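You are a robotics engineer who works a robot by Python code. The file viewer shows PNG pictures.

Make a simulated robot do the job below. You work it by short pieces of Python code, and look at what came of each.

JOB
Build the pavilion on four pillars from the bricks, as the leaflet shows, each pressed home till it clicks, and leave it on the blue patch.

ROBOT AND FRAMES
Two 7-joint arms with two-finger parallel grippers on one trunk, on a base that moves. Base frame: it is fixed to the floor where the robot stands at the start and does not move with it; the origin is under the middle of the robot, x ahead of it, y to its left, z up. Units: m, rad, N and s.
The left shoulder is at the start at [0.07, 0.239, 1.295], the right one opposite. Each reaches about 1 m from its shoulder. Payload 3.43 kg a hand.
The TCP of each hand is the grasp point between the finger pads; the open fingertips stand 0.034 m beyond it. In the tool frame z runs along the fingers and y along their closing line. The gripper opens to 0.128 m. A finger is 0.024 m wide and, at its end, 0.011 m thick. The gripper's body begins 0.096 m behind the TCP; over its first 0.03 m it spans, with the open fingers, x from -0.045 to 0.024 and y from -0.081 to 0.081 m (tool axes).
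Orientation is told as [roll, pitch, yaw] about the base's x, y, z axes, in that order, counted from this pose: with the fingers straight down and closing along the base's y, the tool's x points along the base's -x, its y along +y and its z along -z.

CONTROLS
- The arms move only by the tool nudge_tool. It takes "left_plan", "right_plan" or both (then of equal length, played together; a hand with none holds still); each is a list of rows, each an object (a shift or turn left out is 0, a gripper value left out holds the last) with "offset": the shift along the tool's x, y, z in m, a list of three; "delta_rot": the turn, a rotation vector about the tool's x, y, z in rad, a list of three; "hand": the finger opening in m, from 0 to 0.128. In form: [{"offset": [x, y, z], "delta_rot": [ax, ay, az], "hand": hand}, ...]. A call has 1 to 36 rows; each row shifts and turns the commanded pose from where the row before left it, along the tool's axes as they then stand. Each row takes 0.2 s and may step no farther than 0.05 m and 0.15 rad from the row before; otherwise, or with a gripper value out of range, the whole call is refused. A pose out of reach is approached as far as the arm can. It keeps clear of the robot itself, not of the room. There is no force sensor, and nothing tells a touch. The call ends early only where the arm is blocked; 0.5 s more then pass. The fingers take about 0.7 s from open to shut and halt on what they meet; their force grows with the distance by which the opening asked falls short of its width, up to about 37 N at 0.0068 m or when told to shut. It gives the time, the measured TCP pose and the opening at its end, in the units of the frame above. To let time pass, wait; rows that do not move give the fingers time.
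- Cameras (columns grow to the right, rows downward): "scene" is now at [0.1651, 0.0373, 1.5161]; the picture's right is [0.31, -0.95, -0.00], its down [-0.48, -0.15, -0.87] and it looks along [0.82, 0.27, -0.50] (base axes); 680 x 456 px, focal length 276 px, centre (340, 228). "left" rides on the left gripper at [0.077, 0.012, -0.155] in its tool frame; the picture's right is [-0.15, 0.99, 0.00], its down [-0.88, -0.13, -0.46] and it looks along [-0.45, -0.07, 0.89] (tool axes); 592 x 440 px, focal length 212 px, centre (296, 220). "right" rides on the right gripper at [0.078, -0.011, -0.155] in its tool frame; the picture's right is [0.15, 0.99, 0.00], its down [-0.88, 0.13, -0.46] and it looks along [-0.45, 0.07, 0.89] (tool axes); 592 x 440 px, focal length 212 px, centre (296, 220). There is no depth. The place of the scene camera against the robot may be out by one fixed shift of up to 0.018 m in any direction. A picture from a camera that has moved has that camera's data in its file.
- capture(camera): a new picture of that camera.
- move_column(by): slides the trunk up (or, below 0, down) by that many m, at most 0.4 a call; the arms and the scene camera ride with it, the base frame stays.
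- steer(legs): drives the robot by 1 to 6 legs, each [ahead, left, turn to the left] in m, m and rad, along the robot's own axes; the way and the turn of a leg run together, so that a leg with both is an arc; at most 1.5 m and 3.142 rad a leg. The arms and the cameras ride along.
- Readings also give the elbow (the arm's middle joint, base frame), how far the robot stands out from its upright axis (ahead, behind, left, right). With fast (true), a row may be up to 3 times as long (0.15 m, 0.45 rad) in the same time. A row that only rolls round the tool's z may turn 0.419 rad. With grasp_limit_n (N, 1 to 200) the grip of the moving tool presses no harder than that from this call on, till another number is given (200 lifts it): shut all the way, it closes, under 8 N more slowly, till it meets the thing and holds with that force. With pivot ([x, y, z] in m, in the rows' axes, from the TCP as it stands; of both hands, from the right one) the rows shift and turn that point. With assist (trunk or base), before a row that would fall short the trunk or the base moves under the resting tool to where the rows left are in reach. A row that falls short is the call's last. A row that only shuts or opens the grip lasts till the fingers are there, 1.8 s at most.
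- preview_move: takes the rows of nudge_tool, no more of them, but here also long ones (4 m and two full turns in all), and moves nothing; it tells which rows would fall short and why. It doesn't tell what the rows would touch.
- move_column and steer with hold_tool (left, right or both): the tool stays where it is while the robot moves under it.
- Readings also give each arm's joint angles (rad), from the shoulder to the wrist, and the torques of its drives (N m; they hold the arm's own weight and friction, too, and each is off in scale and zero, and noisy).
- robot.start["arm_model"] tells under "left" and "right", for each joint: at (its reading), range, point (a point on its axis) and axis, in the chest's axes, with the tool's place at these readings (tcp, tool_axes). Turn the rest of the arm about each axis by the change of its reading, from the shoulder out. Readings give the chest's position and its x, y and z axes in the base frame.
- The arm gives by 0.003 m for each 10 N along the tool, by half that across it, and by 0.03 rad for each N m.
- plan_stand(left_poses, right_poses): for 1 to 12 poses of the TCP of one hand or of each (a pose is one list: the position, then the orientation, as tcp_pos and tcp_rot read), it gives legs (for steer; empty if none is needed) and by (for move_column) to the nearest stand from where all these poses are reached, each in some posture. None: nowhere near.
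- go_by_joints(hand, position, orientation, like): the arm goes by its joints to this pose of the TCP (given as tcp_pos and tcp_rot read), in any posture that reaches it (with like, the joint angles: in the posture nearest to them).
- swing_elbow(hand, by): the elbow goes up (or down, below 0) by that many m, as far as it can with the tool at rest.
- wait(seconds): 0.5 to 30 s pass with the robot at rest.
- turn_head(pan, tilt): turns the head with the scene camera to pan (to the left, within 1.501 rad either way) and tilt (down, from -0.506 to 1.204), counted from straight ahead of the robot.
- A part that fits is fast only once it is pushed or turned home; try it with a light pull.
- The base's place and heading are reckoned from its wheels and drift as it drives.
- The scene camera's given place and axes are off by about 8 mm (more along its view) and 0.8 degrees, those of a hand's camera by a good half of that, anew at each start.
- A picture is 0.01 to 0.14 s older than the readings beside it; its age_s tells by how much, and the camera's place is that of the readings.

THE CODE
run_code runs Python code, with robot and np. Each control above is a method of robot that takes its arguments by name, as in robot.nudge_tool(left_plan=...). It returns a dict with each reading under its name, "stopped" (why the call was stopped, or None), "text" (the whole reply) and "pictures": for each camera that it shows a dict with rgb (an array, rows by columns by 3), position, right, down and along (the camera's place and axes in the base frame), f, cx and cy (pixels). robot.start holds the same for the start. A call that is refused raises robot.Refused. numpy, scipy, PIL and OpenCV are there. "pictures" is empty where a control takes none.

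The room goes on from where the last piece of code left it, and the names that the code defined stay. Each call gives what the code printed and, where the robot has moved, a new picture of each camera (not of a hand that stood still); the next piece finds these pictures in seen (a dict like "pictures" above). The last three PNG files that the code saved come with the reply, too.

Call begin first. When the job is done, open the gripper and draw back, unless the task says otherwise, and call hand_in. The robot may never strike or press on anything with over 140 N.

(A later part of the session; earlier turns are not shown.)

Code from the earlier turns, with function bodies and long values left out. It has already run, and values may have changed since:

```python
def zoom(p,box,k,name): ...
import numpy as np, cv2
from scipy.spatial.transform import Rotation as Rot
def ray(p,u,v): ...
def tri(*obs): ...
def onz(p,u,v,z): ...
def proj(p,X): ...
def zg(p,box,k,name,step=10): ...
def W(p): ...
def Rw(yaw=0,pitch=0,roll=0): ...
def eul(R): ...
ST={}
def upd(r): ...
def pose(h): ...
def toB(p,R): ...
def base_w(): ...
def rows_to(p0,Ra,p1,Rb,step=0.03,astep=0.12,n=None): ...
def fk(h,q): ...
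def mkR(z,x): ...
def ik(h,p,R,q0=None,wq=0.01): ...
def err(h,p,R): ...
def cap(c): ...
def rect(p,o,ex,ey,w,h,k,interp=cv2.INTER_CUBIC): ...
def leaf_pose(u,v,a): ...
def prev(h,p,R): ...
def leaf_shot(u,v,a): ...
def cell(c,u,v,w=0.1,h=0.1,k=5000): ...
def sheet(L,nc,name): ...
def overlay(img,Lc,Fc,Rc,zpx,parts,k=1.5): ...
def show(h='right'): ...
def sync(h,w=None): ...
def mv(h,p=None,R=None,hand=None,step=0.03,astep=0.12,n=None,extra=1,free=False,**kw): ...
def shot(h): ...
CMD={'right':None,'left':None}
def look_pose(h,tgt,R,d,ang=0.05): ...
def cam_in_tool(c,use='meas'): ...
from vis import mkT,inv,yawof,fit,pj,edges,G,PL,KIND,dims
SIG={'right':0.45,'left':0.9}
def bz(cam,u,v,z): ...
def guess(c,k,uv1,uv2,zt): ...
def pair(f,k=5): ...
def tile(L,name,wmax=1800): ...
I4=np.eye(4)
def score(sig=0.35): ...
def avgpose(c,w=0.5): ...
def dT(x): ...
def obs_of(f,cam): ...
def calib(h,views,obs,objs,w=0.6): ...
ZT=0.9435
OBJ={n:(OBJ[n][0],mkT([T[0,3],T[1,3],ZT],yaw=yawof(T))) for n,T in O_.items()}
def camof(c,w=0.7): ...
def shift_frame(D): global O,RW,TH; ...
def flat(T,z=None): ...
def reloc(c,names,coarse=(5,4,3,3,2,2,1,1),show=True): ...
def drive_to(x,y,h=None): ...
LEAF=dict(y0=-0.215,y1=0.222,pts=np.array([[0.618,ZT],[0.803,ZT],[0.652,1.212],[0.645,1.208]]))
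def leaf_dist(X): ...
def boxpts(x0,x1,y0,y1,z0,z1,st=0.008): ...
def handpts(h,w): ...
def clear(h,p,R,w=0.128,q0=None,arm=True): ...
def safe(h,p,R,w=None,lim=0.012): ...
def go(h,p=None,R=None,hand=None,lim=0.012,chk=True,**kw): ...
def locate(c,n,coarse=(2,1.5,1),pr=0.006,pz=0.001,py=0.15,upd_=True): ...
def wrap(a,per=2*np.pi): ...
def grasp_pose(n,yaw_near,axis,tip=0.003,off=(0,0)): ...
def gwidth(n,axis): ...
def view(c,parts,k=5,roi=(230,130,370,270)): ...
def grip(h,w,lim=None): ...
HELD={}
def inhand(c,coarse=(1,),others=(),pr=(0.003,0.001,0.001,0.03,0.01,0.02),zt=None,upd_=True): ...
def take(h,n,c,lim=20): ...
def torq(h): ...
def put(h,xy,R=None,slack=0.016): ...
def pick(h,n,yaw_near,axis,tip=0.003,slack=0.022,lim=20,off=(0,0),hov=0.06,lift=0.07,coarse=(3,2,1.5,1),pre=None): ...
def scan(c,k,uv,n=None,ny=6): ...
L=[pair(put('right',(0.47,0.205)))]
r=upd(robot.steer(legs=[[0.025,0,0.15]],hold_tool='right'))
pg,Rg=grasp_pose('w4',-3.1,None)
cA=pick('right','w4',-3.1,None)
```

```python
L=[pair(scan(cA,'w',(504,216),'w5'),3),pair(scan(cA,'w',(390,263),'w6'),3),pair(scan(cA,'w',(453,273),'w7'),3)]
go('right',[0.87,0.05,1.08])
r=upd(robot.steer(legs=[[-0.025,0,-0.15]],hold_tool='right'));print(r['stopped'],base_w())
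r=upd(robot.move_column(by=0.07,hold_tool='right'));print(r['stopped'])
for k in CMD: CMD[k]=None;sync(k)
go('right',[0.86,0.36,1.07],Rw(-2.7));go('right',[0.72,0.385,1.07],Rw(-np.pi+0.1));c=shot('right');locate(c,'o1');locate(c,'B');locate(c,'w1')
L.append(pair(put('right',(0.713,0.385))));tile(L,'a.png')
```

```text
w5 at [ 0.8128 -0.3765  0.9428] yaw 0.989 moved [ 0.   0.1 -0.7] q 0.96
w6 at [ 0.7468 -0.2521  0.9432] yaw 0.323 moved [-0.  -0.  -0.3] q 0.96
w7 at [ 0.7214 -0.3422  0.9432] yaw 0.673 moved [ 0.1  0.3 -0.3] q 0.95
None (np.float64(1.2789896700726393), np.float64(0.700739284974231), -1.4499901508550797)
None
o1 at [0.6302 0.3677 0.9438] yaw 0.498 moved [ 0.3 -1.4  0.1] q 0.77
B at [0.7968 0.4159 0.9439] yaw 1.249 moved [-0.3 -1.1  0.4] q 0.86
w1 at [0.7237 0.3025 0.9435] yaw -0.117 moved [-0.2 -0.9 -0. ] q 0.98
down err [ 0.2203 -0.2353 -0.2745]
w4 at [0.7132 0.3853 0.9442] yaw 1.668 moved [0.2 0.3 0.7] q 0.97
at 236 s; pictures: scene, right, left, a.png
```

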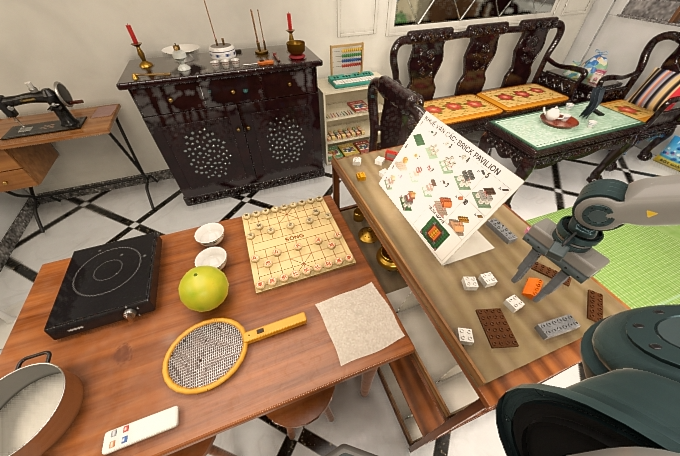

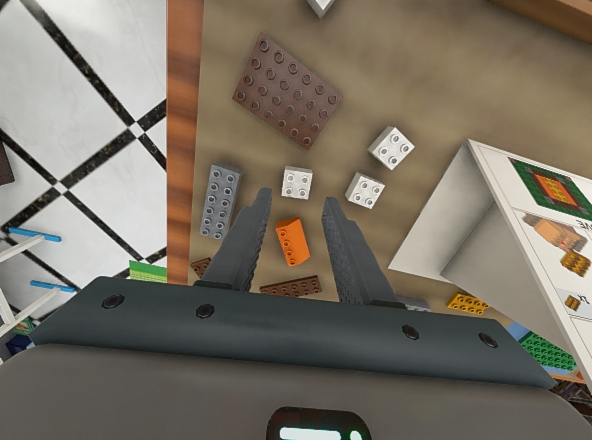

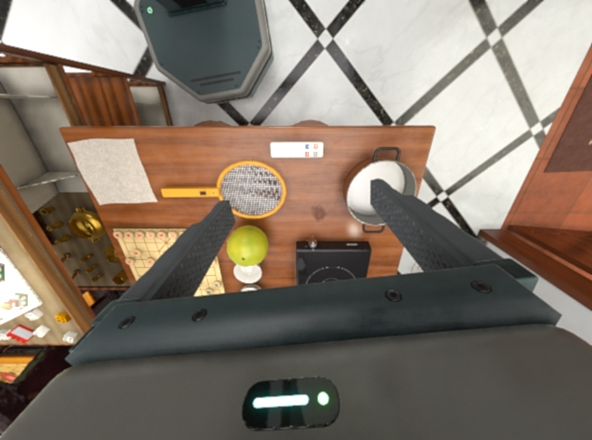

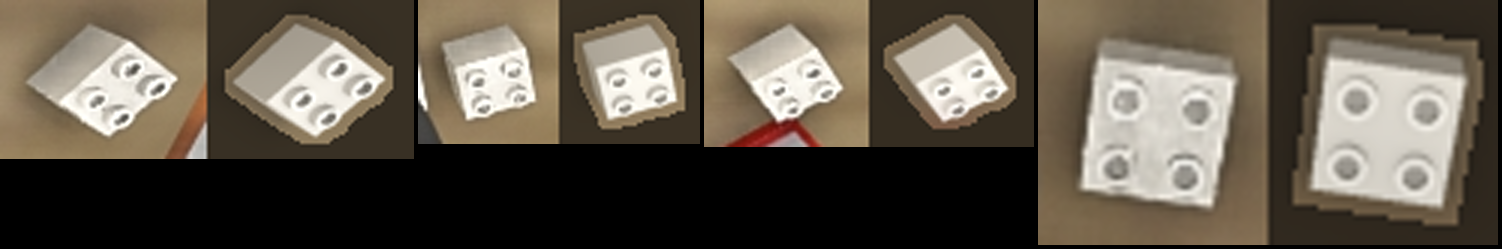

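```python
def finger_gap(n,pg,Rg,w):
    "least gap between open fingers (lower 25 mm) and other loose parts"
    P=np.vstack([boxpts(-.012,.012,*sorted([s_*w/2,s_*(w/2+.011)]),0.034,0.034,0.003) for s_ in(1,-1)])@Rg.T+pg;best=(9,None)
    for m,(k,T) in OBJ.items():
        if m==n: continue
        a,b,h=dims(k);Y=(P-T[:3,3])@T[:3,:3];d=np.hypot(np.maximum(np.abs(Y[:,0])-a,0),np.maximum(np.abs(Y[:,1])-b,0)).min()
        if d<best[0]: best=(round(float(d),4),m)
    return best
r=upd(robot.steer(legs=[[-0.14,0,0]],hold_tool='right'));print(r['stopped'],base_w())
for k in CMD: CMD[k]=None;sync(k)
for n in('w1','w2','w3'):
    for y in(0,-1.57,3.14,1.57):
        pg,Rg=grasp_pose(n,y,None);print(n,round(eul(Rg)[2],2),clear('right',pg,Rg,0.048)[:3],'L',round(clear('left',pg,Rg,0.048,arm=False),3),round(clear('left',pg+[0,0,.06],Rg,0.048,arm=False),3),finger_gap(n,pg,Rg,0.048))
```

```text
None (np.float64(1.264098772806245), np.float64(0.842514957000858), -1.4499901508550797)
w1 -0.12 (np.float64(-0.007), np.float64(0.165), np.float64(0.514)) L -0.007 -0.004 (0.025, 'w2')
w1 -1.69 (np.float64(0.031), np.float64(0.053), np.float64(0.0)) L 0.031 0.036 (0.0, 'w2')
w1 3.02 (np.float64(-0.006), np.float64(0.053), np.float64(0.0)) L -0.006 -0.003 (0.025, 'w2')
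w1 1.45 (np.float64(-0.011), np.float64(0.053), np.float64(0.0)) L -0.031 -0.001 (0.0, 'w2')
w2 -0.41 (np.float64(0.003), np.float64(0.166), np.float64(0.32)) L 0.003 0.024 (0.0203, 'w1')
w2 -1.99 (np.float64(0.04), np.float64(0.083), np.float64(0.0)) L 0.04 0.053 (0.0011, 'w1')
w2 2.73 (np.float64(0.003), np.float64(0.083), np.float64(0.0)) L 0.003 0.016 (0.0203, 'w1')
w2 1.16 (np.float64(0.008), np.float64(0.083), np.float64(0.0)) L -0.01 0.019 (0.0011, 'w1')
w3 -0.51 (np.float64(0.151), np.float64(0.238), np.float64(0.035)) L 0.151 0.169 (0.0382, 'B')
w3 -2.08 (np.float64(0.188), np.float64(0.228), np.float64(0.0)) L 0.188 0.201 (0.0199, 'B')
w3 2.63 (np.float64(0.151), np.float64(0.228), np.float64(0.0)) L 0.151 0.167 (0.0382, 'B')
w3 1.06 (np.float64(0.133), np.float64(0.228), np.float64(0.0)) L 0.13 0.15 (0.0199, 'B')
at 240 s; pictures: scene, left
```

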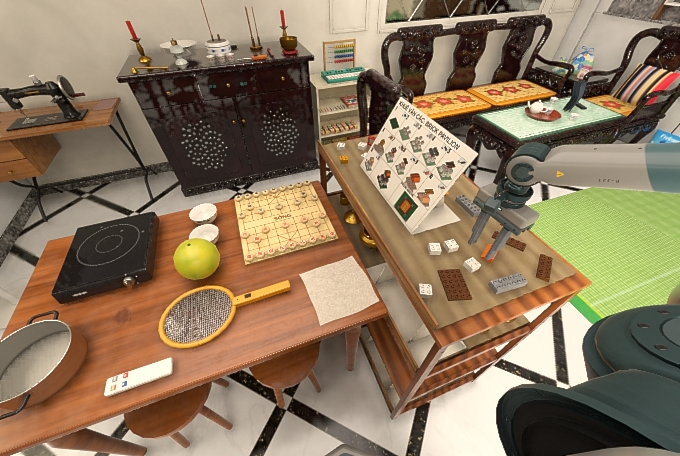

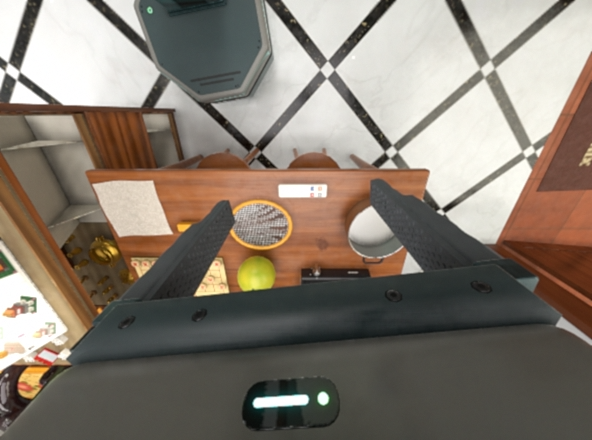

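```python
go('right',[0.80,0.41,1.08],Rw(-3.4));
cA=pick('right','w3',2.63,None,slack=0.014,lim=37)
print(ST['right_joint angles'])
```

```text
w3 at [0.8867 0.4093 0.9431] yaw -0.512 moved [-0.6  1.6 -0.4] q 0.97
w3 at [0.8862 0.4089 0.9437] yaw -0.510 moved [-0.5 -0.4  0.6] q 0.95
w3 at [0.8866 0.4088 0.9438] yaw -0.509 moved [ 0.4 -0.1  0.1] q 0.95
width 0.0307
in hand [-0.22  0.25 36.77] zaxis [6. 2.] yaw 1.2 q 0.89 w 0.0307
[0.869, 1.414, -1.236, 2.283, -1.89, 1.37, -0.063]
at 248 s; pictures: scene, right, a.png
```

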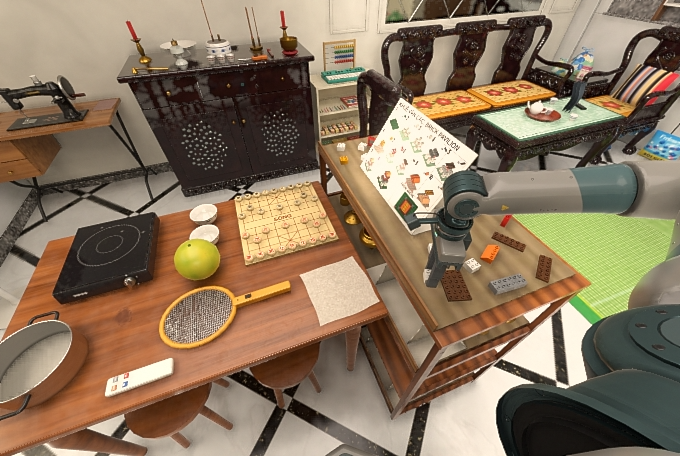

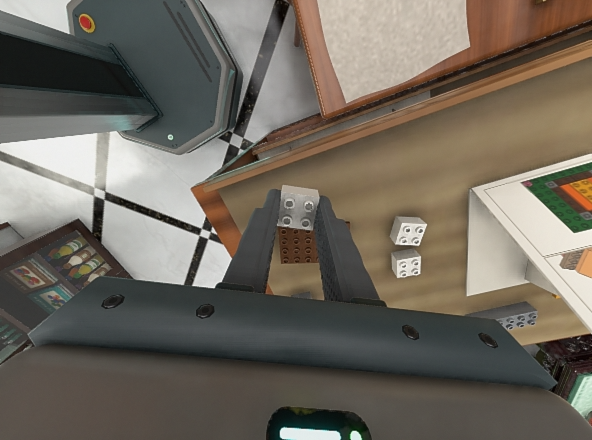

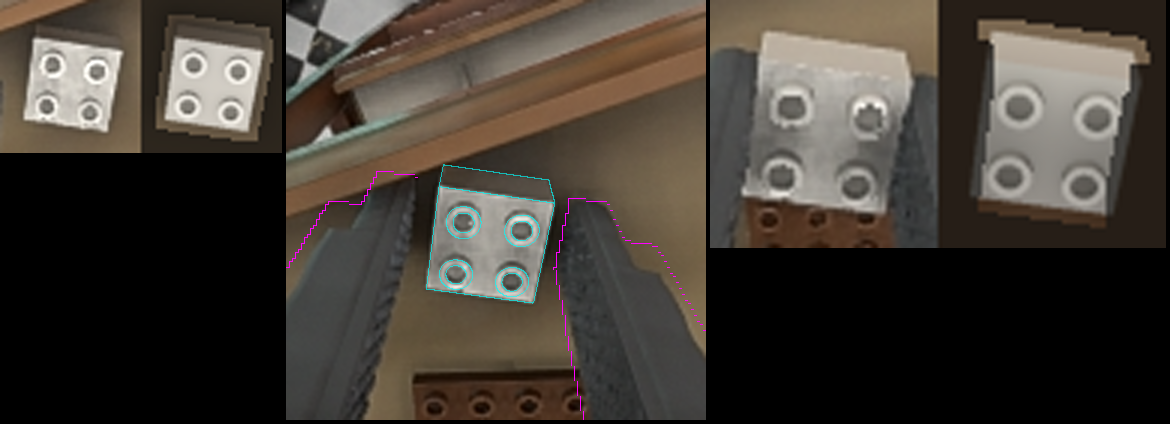

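```python
go('right',[0.95,0.38,1.2],Rw(-2.8));go('right',[1.11,0.33,1.31],Rw(-1.45));print(ST['right_joint angles'],ST['right_elbow'],ST['stands out'])
drive_to(1.15,1.05,0.0);drive_to(-0.05,1.05);drive_to(-0.05,0.0);drive_to(0.02,0.0,0.0)
r=upd(robot.turn_head(pan=0.0,tilt=0.85));print(pose('right')[0],pose('left')[0])
```

```text
[1.703, 0.808, -1.347, 2.124, -1.319, 1.789, -1.787] [0.8657, 0.6053, 1.4661] [0.538, 0.299, 0.663, 0.602]
None [ 1.1508  1.0524 -0.009 ]
None [-0.0403  1.0462  0.002 ]
None [-0.0603 -0.0203 -0.013 ]
None [ 0.0179  0.001  -0.006 ]
[ 0.5072 -0.217   1.31  ] [0.4849 0.3534 1.3143]
at 275 s; pictures: scene, right, left
```

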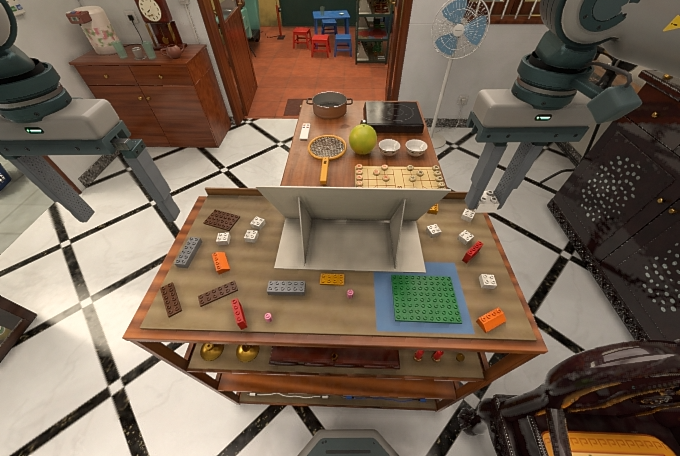

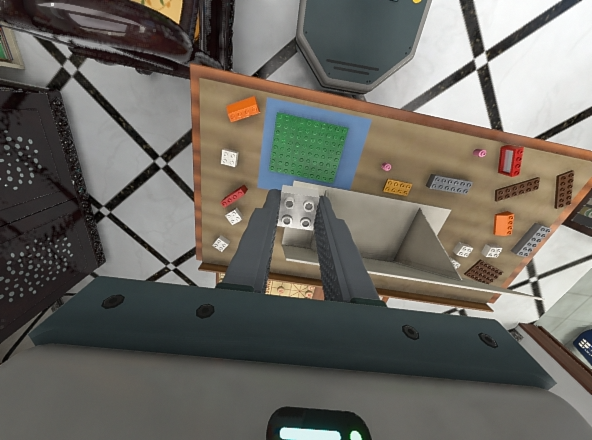

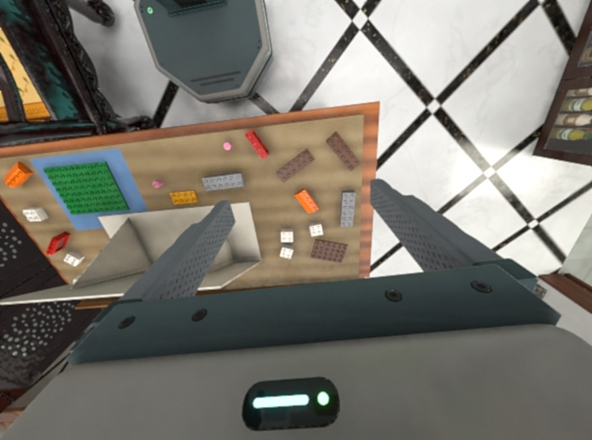

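```python
c=shot('right');cam=camof(c)
def reloc_pts(c,d):
    cam=camof(c);A_=np.array([OBJ[n][1][:2,3] for n in d]);B_=np.array([bz(cam,*uv,ZT+dims(OBJ[n][0])[2])[:2] for n,uv in d.items()])
    a=A_-A_.mean(0);b=B_-B_.mean(0);th=np.arctan2((a[:,0]*b[:,1]-a[:,1]*b[:,0]).sum(),(a*b).sum());D=mkT([0,0,0],yaw=th);D[:2,3]=B_.mean(0)-D[:2,:2]@A_.mean(0)
    print('diff',np.round((B_-A_)*1000),th);shift_frame(D)
reloc_pts(c,{'p2':(483,154),'w7':(233,218),'w5':(219,246),'b1':(565,189),'g2':(534,241),'b2':(518,189)})
go('right',[0.46,0.1,1.16],Rw(0),extra=3);c=shot('right');f=reloc(c,['p2','r1','b2','o1'],coarse=(3,2,2,1,1));c=shot('right');cM=c
print(base_w());tile([pair(f,3)],'a.png')
```

```text
diff [[-14.  -8.]
 [-23. -14.]
 [-21. -17.]
 [-12. -16.]
 [-14. -15.]
 [-14. -12.]] -0.011398773248772772
reloc [ 1.8942  2.9183 -2.6217] -0.006104426667250514 0.92
(np.float64(0.035325289640565465), np.float64(0.00201613493635263), 0.01151304906094372)
at 278 s; pictures: scene, right, a.png
```

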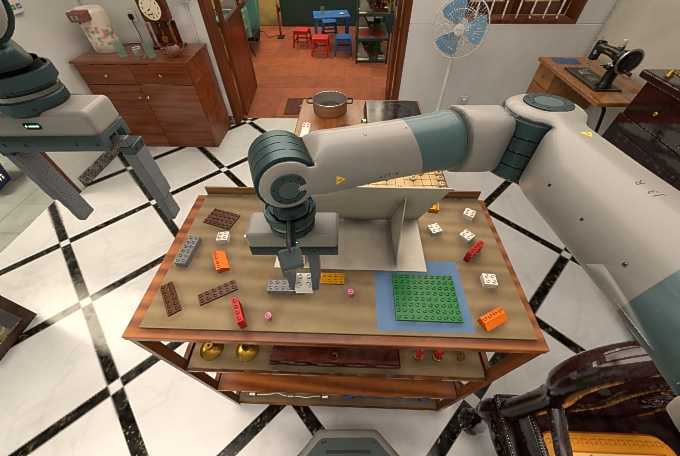

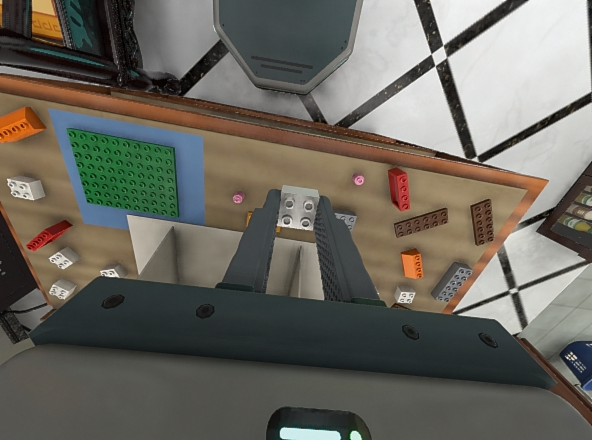

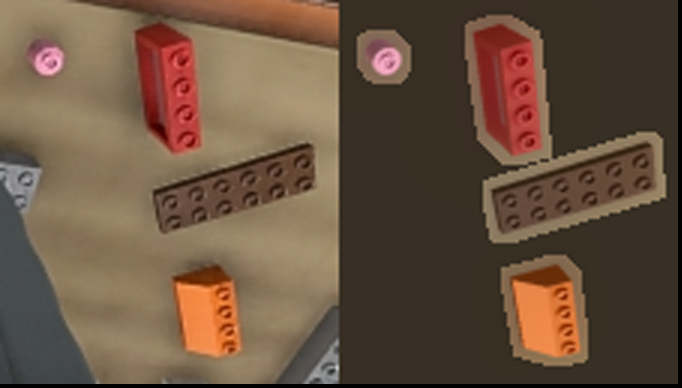

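```python
cam=camof(cM);cs=np.array([bz(cam,u,v,ZT+PL) for u,v in[(68,129),(175,148),(179,216),(85,202)]]);print(cs)
cen=cs.mean(0);d=cs[0]-cs[1]+cs[3]-cs[2];TG=mkT([cen[0],cen[1],ZT],yaw=np.arctan2(d[1],d[0]));print(yawof(TG))
print('blue',np.array([bz(cam,u,v,ZT) for u,v in[(49,108),(204,137),(204,226),(85,226)]]));print('leaf base',bz(cam,127,215,ZT+.002),'tbl',bz(cam,548,180,ZT-.003))
go('right',[0.53,0.06,1.09],extra=3);c2=shot('right')
go('right',[0.56,-0.2,1.09],lim=0.02,extra=3);c3=shot('right')
f=fit(c3['rgb'],camof(c3),[('G',I4)],TG,zt=ZT,prior=[.01,.01,.005,.01,.01,.05],coarse=(2,1.5,1),sig=.22,its=3,others=[(HELD['right'][1],camof(c3)['tool']@HELD['right'][2])]);print(f['T'],f['sd']*1000,f['q']);TG=f['T']
tile([pair(f,3),c2['rgb']],'a.png')
```

```text
[[ 0.4619 -0.261   0.9499]
 [ 0.4658 -0.0994  0.9499]
 [ 0.5901 -0.1047  0.9499]
 [ 0.5871 -0.271   0.9499]]
-1.5916154258450521
blue [[ 0.4365 -0.2861  0.9435]
 [ 0.4428 -0.0549  0.9435]
 [ 0.6086 -0.0618  0.9435]
 [ 0.6442 -0.2923  0.9435]]
leaf base [ 0.6055 -0.2043  0.9455] tbl [0.4238 0.5405 0.9405]
[[-0.0334  0.9994 -0.0059  0.5259]
 [-0.9994 -0.0334  0.0031 -0.1827]
 [ 0.0029  0.006   1.      0.9442]
 [ 0.      0.      0.      1.    ]] [0.0288 0.026  0.1066 1.6559 1.9121 0.3812] 0.8513299451688355
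at 282 s; pictures: scene, right, a.png
```

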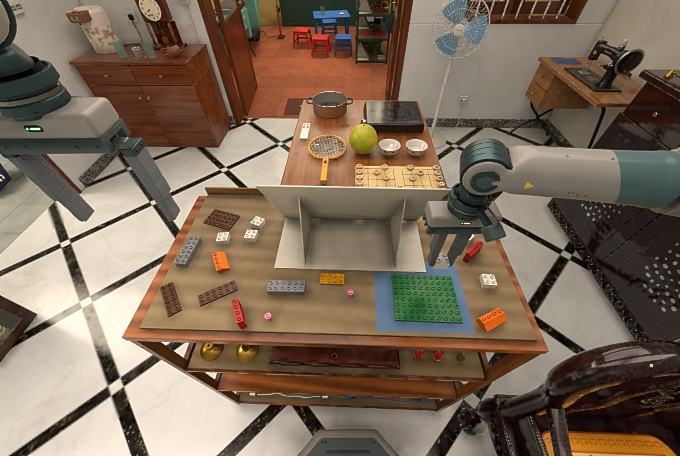

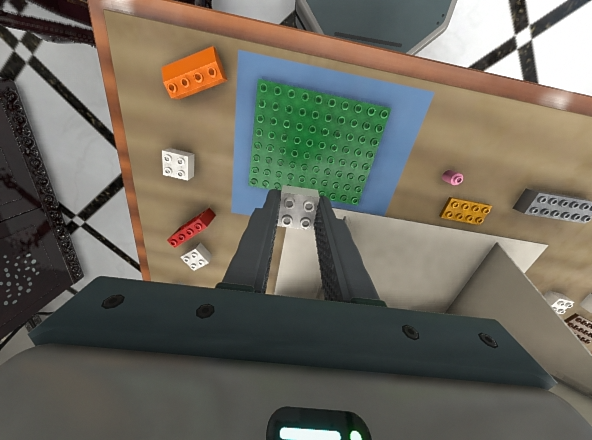

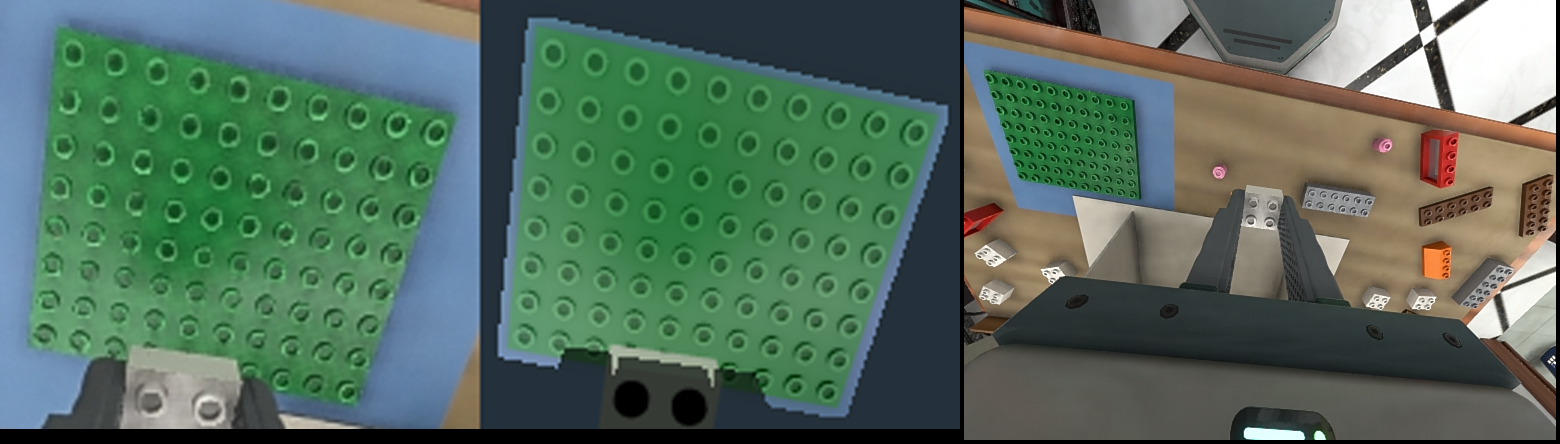

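```python
LEAF['pts'][0,0]=0.604;LEAF['y0']=-0.214
L=[pair(scan(c3,'o',(196,74),'o2'),3),pair(scan(c3,'w',(175,165),'w8'),3),pair(scan(c3,'p',(457,180),'p1'),3),pair(scan(c3,'Y',(467,212),'Y'),3),pair(scan(c2,'g',(378,202),'g1'),3)]
OBJ['r2']=('r',guess(c3,'r',(174,241),(200,222),ZT));L.append(pair(locate(c3,'r2'),3));L.append(pair(locate(c3,'w7'),3))
tile(L,'b.png');print(sorted(OBJ),len(OBJ))
TG=flat(TG,ZT)
go('right',[0.48,0.06,1.07]);f=put('right',(0.475,0.06))
cA=pick('right','w3',0,None,tip=0.007,lim=200,coarse=(1,))
```

```text
o2 at [ 0.4656 -0.3313  0.944 ] yaw -1.123 moved [-0.7 -1.4  0.5] q 0.91
w8 at [ 0.5706 -0.3564  0.9433] yaw 1.489 moved [ 0.  -0.1 -0.2] q 0.98
p1 at [0.5314 0.0075 0.9435] yaw -0.302 moved [-0.   0.1 -0. ] q 0.94
Y at [0.5772 0.0552 0.9437] yaw 1.533 moved [-0.1 -0.   0.2] q 0.92
g1 at [0.5479 0.1741 0.9428] yaw 1.564 moved [-0.2 -1.1 -0.7] q 0.83
r2 at [ 0.6594 -0.3405  0.9432] yaw 2.298 moved [ 3.4 -1.6 -0.3] q 0.88
w7 at [ 0.7194 -0.3406  0.9441] yaw 0.677 moved [-2.   1.6  0.9] q 0.97
['B', 'Y', 'b1', 'b2', 'g1', 'g2', 'o1', 'o2', 'p1', 'p2', 'r1', 'r2', 'w1', 'w2', 'w4', 'w5', 'w6', 'w7', 'w8', 'y1'] 20
down err [-0.3857  0.9535  0.528 ]
w3 at [0.475  0.0602 0.9439] yaw -3.137 moved [-0.1  0.2  0.4] q 0.97
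w3 at [0.4749 0.061  0.9433] yaw -3.137 moved [-0.1  0.8 -0.6] q 0.97
w3 at [0.4745 0.0611 0.9434] yaw -3.139 moved [-0.4  0.1  0.1] q 0.96
w3 at [0.4751 0.0609 0.9433] yaw -3.140 moved [ 0.7 -0.1 -0.1] q 0.96
width 0.0304
in hand [ 0.15  0.32 41.37] zaxis [0.3 0.3] yaw 4.7 q 0.84 w 0.0304
at 297 s; pictures: scene, right, b.png, a.png
```

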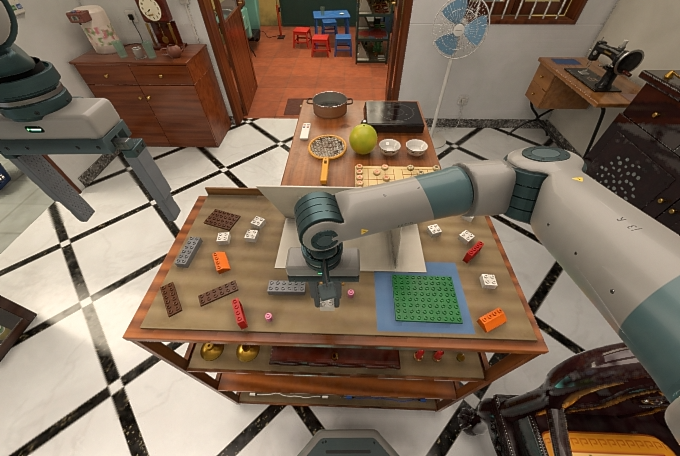

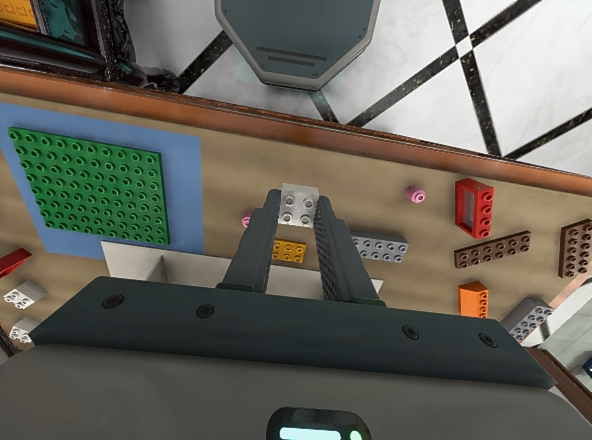

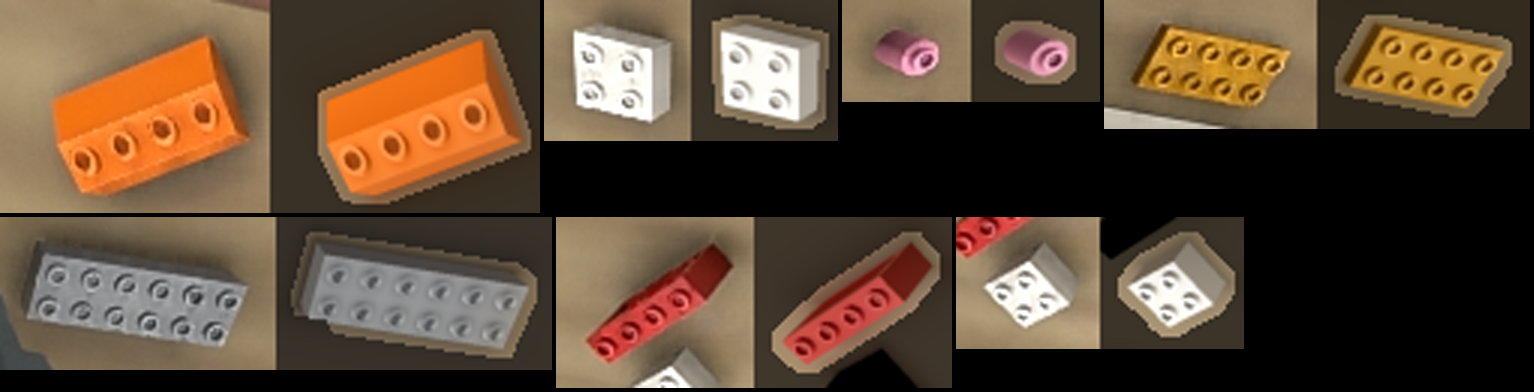

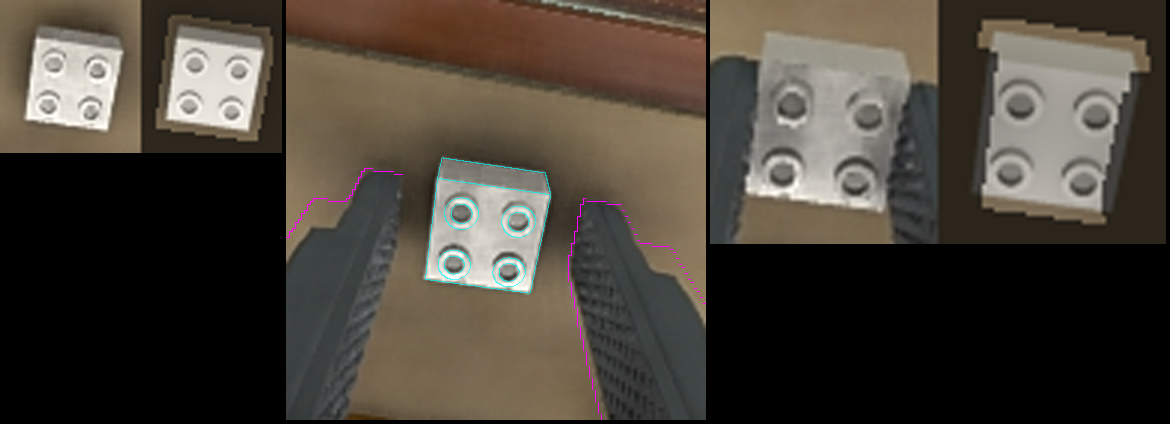

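```python
STR=[('G',I4)];P_=0.016
def slot(i,j,ni,nj,z,yaw=0): return mkT([(i+ni/2-5)*P_,(j+nj/2-4)*P_,PL*(1+z)],yaw=yaw)
def fitstr(c,coarse=(1,),pr=0.003,held=True,body=None,its=3,pz=0.0015):
    global TG
    h=c['h'];cam=camof(c);oth=[(HELD[h][1],cam['tool']@HELD[h][2])] if held and h in HELD else []
    f=fit(c['rgb'],cam,STR if body is None else body,TG,others=oth,zt=ZT,prior=[pr,pr,pz,.004,.004,.03],coarse=coarse,sig=SIG[h],its=its,S=3)
    if f['q']>0.6: TG=flat(f['T'],ZT)
    return f
def relerr(c,Ts,coarse=(1,),refit=True,pr=(0.001,0.0005,0.0004,0.01,0.004,0.01),quiet=False):
    h=c['h'];f=fitstr(c,coarse);Tt=camof(c)['tool'];fh=None
    if refit: fh=inhand(c,coarse=(),others=[(k,f['T']@T) for k,T in STR],pr=pr)
    E=inv(f['T']@Ts)@Tt@HELD[h][2];rv=Rot.from_matrix(E[:3,:3]).as_rotvec()
    print('  rel mm',np.round(E[:3,3]*1000,2),'mrad',np.round(rv*1000,1),'| plate',np.round(f['T'][:3,3],4),'%.4f'%yawof(f['T']),'q %.2f'%f['q'])
    return E,f,fh
def pick_sym(h,Ts,yaw_tool):
    n,k,Th=HELD[h];per={'w':np.pi/2,'y':np.pi/2,'o':2*np.pi,'p':None}.get(k,np.pi)
    y=yawof(inv(TG@Ts)@mkT([0,0,0],Rw(yaw_tool))@Th)
    return Ts@mkT([0,0,0],yaw=y if per is None else np.round(y/per)*per)
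def hover(h,Ts,z,**kw):
    T=TG@Ts@mkT([0,0,z])@inv(HELD[h][2]);return go(h,T[:3,3],T[:3,:3],**kw)
def correct(h,Ts,E,z,tilt=0.0,**kw):
    "move so that the held part comes to height z over its slot"
    A_=TG@Ts;rv=Rot.from_matrix(E[:3,:3]).as_rotvec()*[tilt,tilt,1 if HELD[h][1]!='p' else 0];dR=Rot.from_rotvec(-A_[:3,:3]@rv).as_matrix()
    p,R=CMD[h];o=R@HELD[h][2][:3,3];pn=p+o+A_[:3,:3]@(np.array([0,0,z])-E[:3,3])-dR@o
    return mv(h,pn,dR@R,**{**dict(step=0.006,extra=3),**kw})
def force(h,t0):
    p,R,P,Ax=fk(h,ST[h+'_joint angles']);J=np.array([np.cross(Ax[i],p+R[:,2]*0.034-P[i]) for i in range(7)]);sg=np.array([1.5,1.5,.8,.8,.25,.25,.25])
    return -np.linalg.lstsq(J/sg[:,None],(torq(h)-t0)/sg,rcond=None)[0]
Ts=pick_sym('right',slot(2,5,2,2,0),0.0)
hover('right',Ts,0.06);hover('right',Ts,0.015,extra=3)
c=shot('right');E,f,fh=relerr(c,Ts);correct('right',Ts,E,0.007);c=shot('right');E,f,fh=relerr(c,Ts,());correct('right',Ts,E,0.0055);c=shot('right');E,f,fh=relerr(c,Ts,())
tile([pair(f,3),pair(fh,5)],'a.png')
```

```text
in hand [ 0.31  0.29 41.24] zaxis [-3.6  1. ] yaw 4.0 q 0.89 w 0.0304
  rel mm [ 0.2  -0.82 14.95] mrad [ 1.8 -5.   5.8] | plate [ 0.5273 -0.1828  0.9443] -1.6062 q 0.86
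in hand [ 0.36  0.29 41.2 ] zaxis [-5.1  1.6] yaw 4.2 q 0.88 w 0.0304
  rel mm [-0.04 -0.15  6.84] mrad [ 6.6 -8.6 -3.4] | plate [ 0.5265 -0.1831  0.9443] -1.6053 q 0.84
in hand [ 0.35  0.3  41.24] zaxis [-4.6  2.3] yaw 4.3 q 0.88 w 0.0304
  rel mm [-0.2   0.28  5.95] mrad [ 5.9 -6.6 -3.2] | plate [ 0.5261 -0.1833  0.9437] -1.6045 q 0.87
at 302 s; pictures: scene, right, a.png
```

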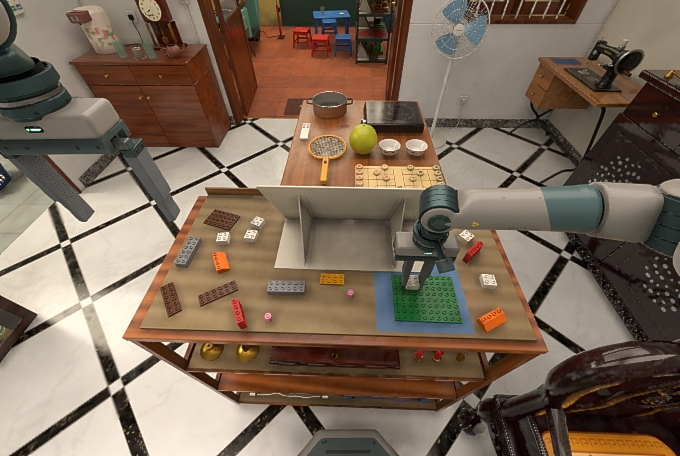

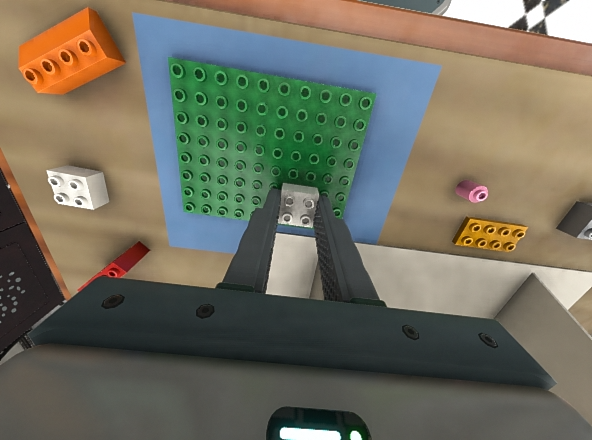

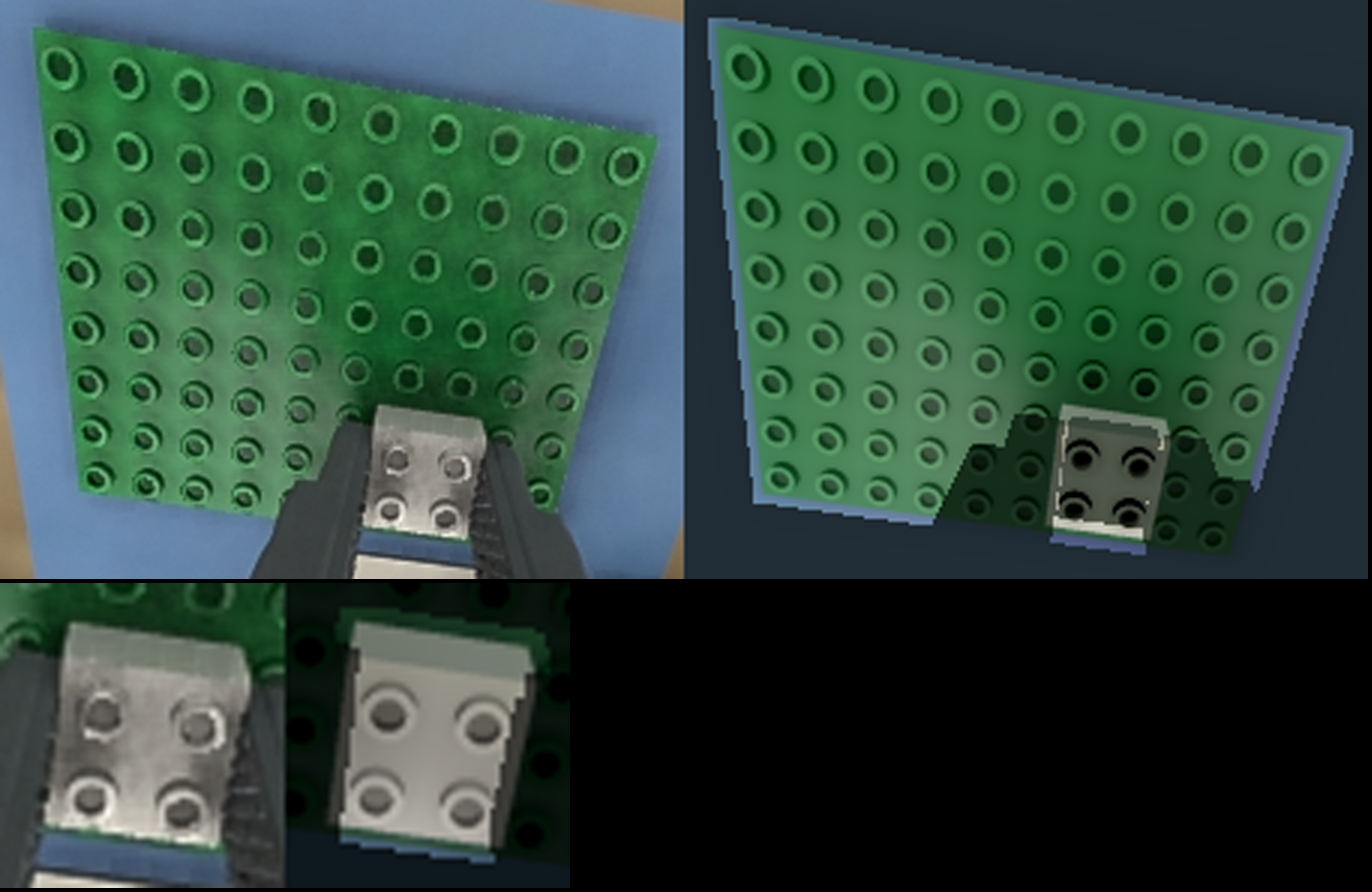

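```python
h='right';correct(h,Ts,E,0.0045);c=shot(h);E,f,fh=relerr(c,Ts,());t0=torq(h);zc=E[2,3];p0=CMD[h][0].copy()
for dz in(0.0015,0.003,0.0045,0.006,0.008,0.010,0.012):
    mv(h,p0-[0,0,dz],extra=2);c=shot(h);print('cmd z %.1f'%((zc-dz)*1000),'err',np.round(err(h,*CMD[h])[0],1),'F',np.round(force(h,t0),1))
    E,f,fh=relerr(c,Ts,(),pr=(0.001,0.0005,0.001,0.01,0.004,0.01))
    if force(h,t0)[2]>35: break
tile([pair(f,3),pair(fh,5)],'a.png')
```

```text
in hand [ 0.32  0.27 41.25] zaxis [-4.4  2.1] yaw 5.5 q 0.87 w 0.0304
  rel mm [-0.28 -0.38  4.21] mrad [ 4.9 -6.2 -4.4] | plate [ 0.5261 -0.183   0.9439] -1.6035 q 0.87
cmd z 2.7 err [-1.1 -0.3  0.9] F [0.  0.1 2.4]
in hand [ 0.31  0.29 41.26] zaxis [-4.2  2.8] yaw 4.7 q 0.88 w 0.0304
  rel mm [0.07 0.16 2.62] mrad [ 8.7 -6.7  0. ] | plate [ 0.5253 -0.1835  0.9443] -1.6030 q 0.83
cmd z 1.2 err [-1.  -0.3  2.3] F [-0.1  0.4  4. ]
in hand [ 0.36  0.25 41.1 ] zaxis [-3.6  3.1] yaw 5.3 q 0.87 w 0.0304
  rel mm [0.04 0.08 2.92] mrad [ 5.4 -5.5  0.6] | plate [ 0.5252 -0.1837  0.9437] -1.6034 q 0.87
cmd z -0.3 err [-1.1 -0.2  3.6] F [-0.8 -0.8  6.4]
in hand [ 0.38  0.21 40.96] zaxis [-2.8  3.7] yaw 3.8 q 0.88 w 0.0304
  rel mm [0.05 0.07 2.84] mrad [ 8.1 -4.1  2. ] | plate [ 0.5252 -0.1837  0.9434] -1.6033 q 0.87
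cmd z -1.8 err [-0.6 -0.1  4. ] F [-1.  -0.7 10.2]
in hand [ 0.4   0.22 40.9 ] zaxis [-2.   4.1] yaw 4.3 q 0.88 w 0.0304
  rel mm [0.04 0.07 2.57] mrad [ 6.6 -3.2  1.7] | plate [ 0.5255 -0.1835  0.9425] -1.6036 q 0.87
cmd z -3.8 err [-0.2 -0.8  4.1] F [-1.5 -2.   9.5]
in hand [ 0.34  0.22 40.97] zaxis [-0.9  4. ] yaw 4.0 q 0.87 w 0.0304
  rel mm [-0.02  0.11  0.25] mrad [ 8.4 -2.3  1.8] | plate [ 0.5258 -0.184   0.9428] -1.6033 q 0.87
cmd z -5.8 err [-0.2 -0.9  5.7] F [-1.6 -1.4 12.4]
in hand [ 0.39  0.21 40.85] zaxis [-1.   4.1] yaw 2.9 q 0.88 w 0.0304
  rel mm [ 0.05  0.08 -0.08] mrad [ 6.6 -2.8  3.4] | plate [ 0.5258 -0.1841  0.9424] -1.6039 q 0.87
cmd z -7.8 err [-0.1 -1.   7.6] F [-2.4 -2.3 17.6]
in hand [ 0.41  0.21 40.83] zaxis [-0.8  4.1] yaw 4.1 q 0.87 w 0.0304
  rel mm [ 0.07  0.09 -0.19] mrad [ 5.1 -4.8  2.4] | plate [ 0.5259 -0.1841  0.9418] -1.6020 q 0.87
at 308 s; pictures: scene, right, a.png
```

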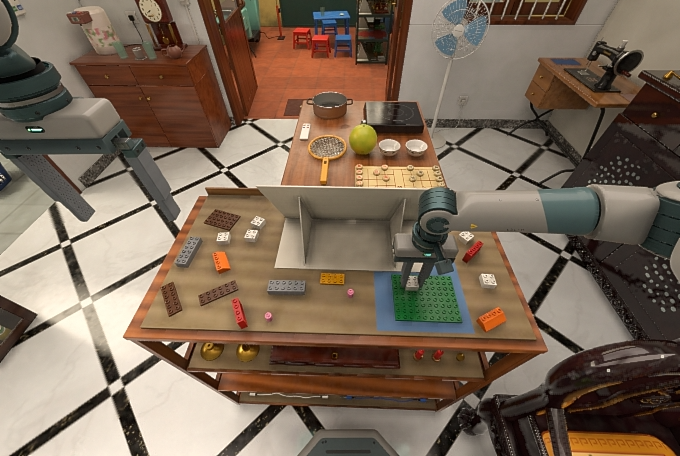

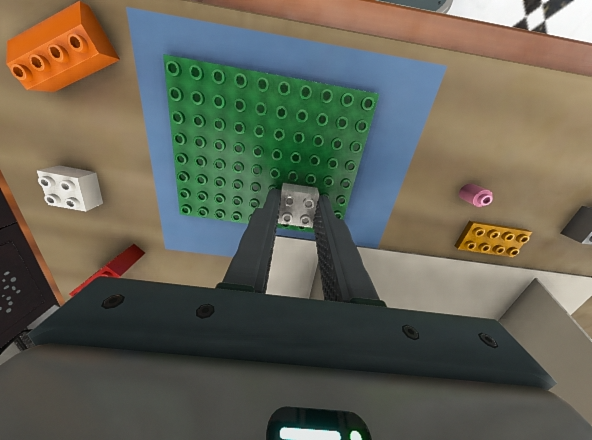

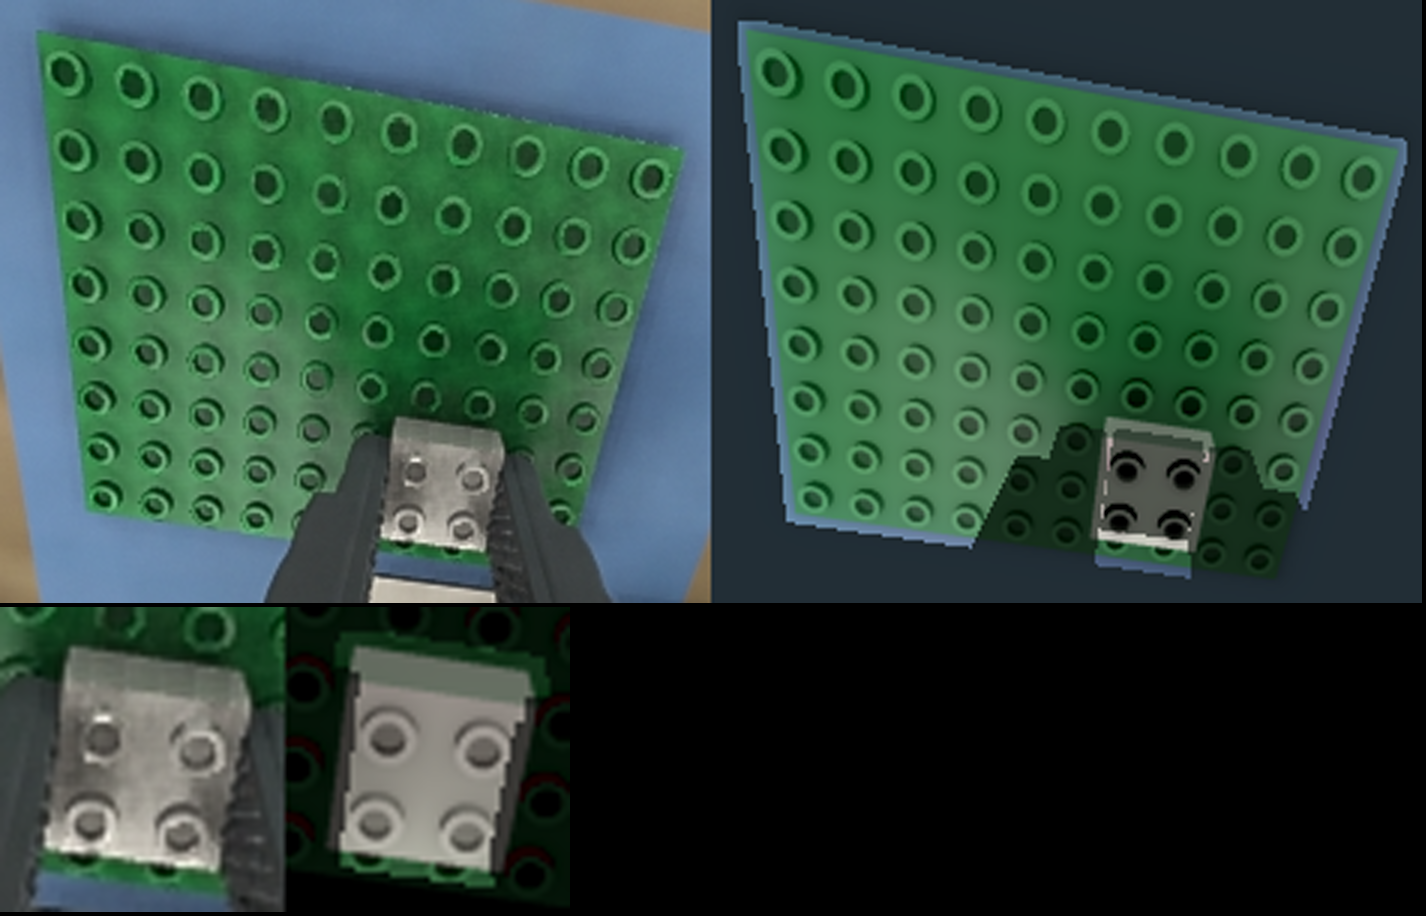

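```python
def check_part(c,idx,pz=0.002):
    "fit one placed part against the rest of the structure"
    rest=[x for i,x in enumerate(STR) if i!=idx];f=fitstr(c,(1,));k,Ts=STR[idx];cam=camof(c)
    g=fit(c['rgb'],cam,[(k,I4)],f['T']@Ts,others=[(kk,f['T']@T) for kk,T in rest],prior=[.0004,.0004,pz,.02,.02,.02 if k!='p' else 1e-4],sig=SIG[c['h']],its=4)
    E=inv(f['T']@Ts)@g['T'];print('  placed',k,'rel mm',np.round(E[:3,3]*1000,2),'mrad',np.round(Rot.from_matrix(E[:3,:3]).as_rotvec()*1000,1),'sd z %.2f'%(g['sd'][2]*1000),'q %.2f %.2f'%(g['q'],f['q']));return f,g
def release(h,Ts,p_seat,slack=0.014,up=0.05):
    n,k,Th=HELD[h];mv(h,p_seat,step=0.004,extra=2);grip(h,min(ST[h+'_grip_width']+slack,0.128));STR.append((k,Ts));del HELD[h]
    mv(h,p_seat+[0,0,0.022],step=0.008,extra=3);c=shot(h);f,g=check_part(c,len(STR)-1);go(h,p_seat+[0,0,up],chk=False);return c,f,g
mv(h,p0-[0,0,0.0145],extra=2);c=shot(h);print(np.round(force(h,t0),1));E,f,fh=relerr(c,Ts,())
c,f,g=release(h,Ts,p0-[0,0,zc+0.001]);tile([pair(f,3),pair(g,5)],'a.png')
```

```text
[-0.9 -2.5 20.6]
in hand [ 0.6  0.2 40.7] zaxis [-6.8  4.2] yaw 4.7 q 0.88 w 0.0304
  rel mm [ 0.31  0.06 -0.91] mrad [ -2.8 -16.4   1.6] | plate [ 0.5259 -0.1842  0.9419] -1.6018 q 0.78
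  placed w rel mm [ 0.02 -0.06 -0.19] mrad [ 0.9 -3.5  4. ] sd z 0.31 q 0.94 0.87
at 313 s; pictures: scene, right, a.png
```

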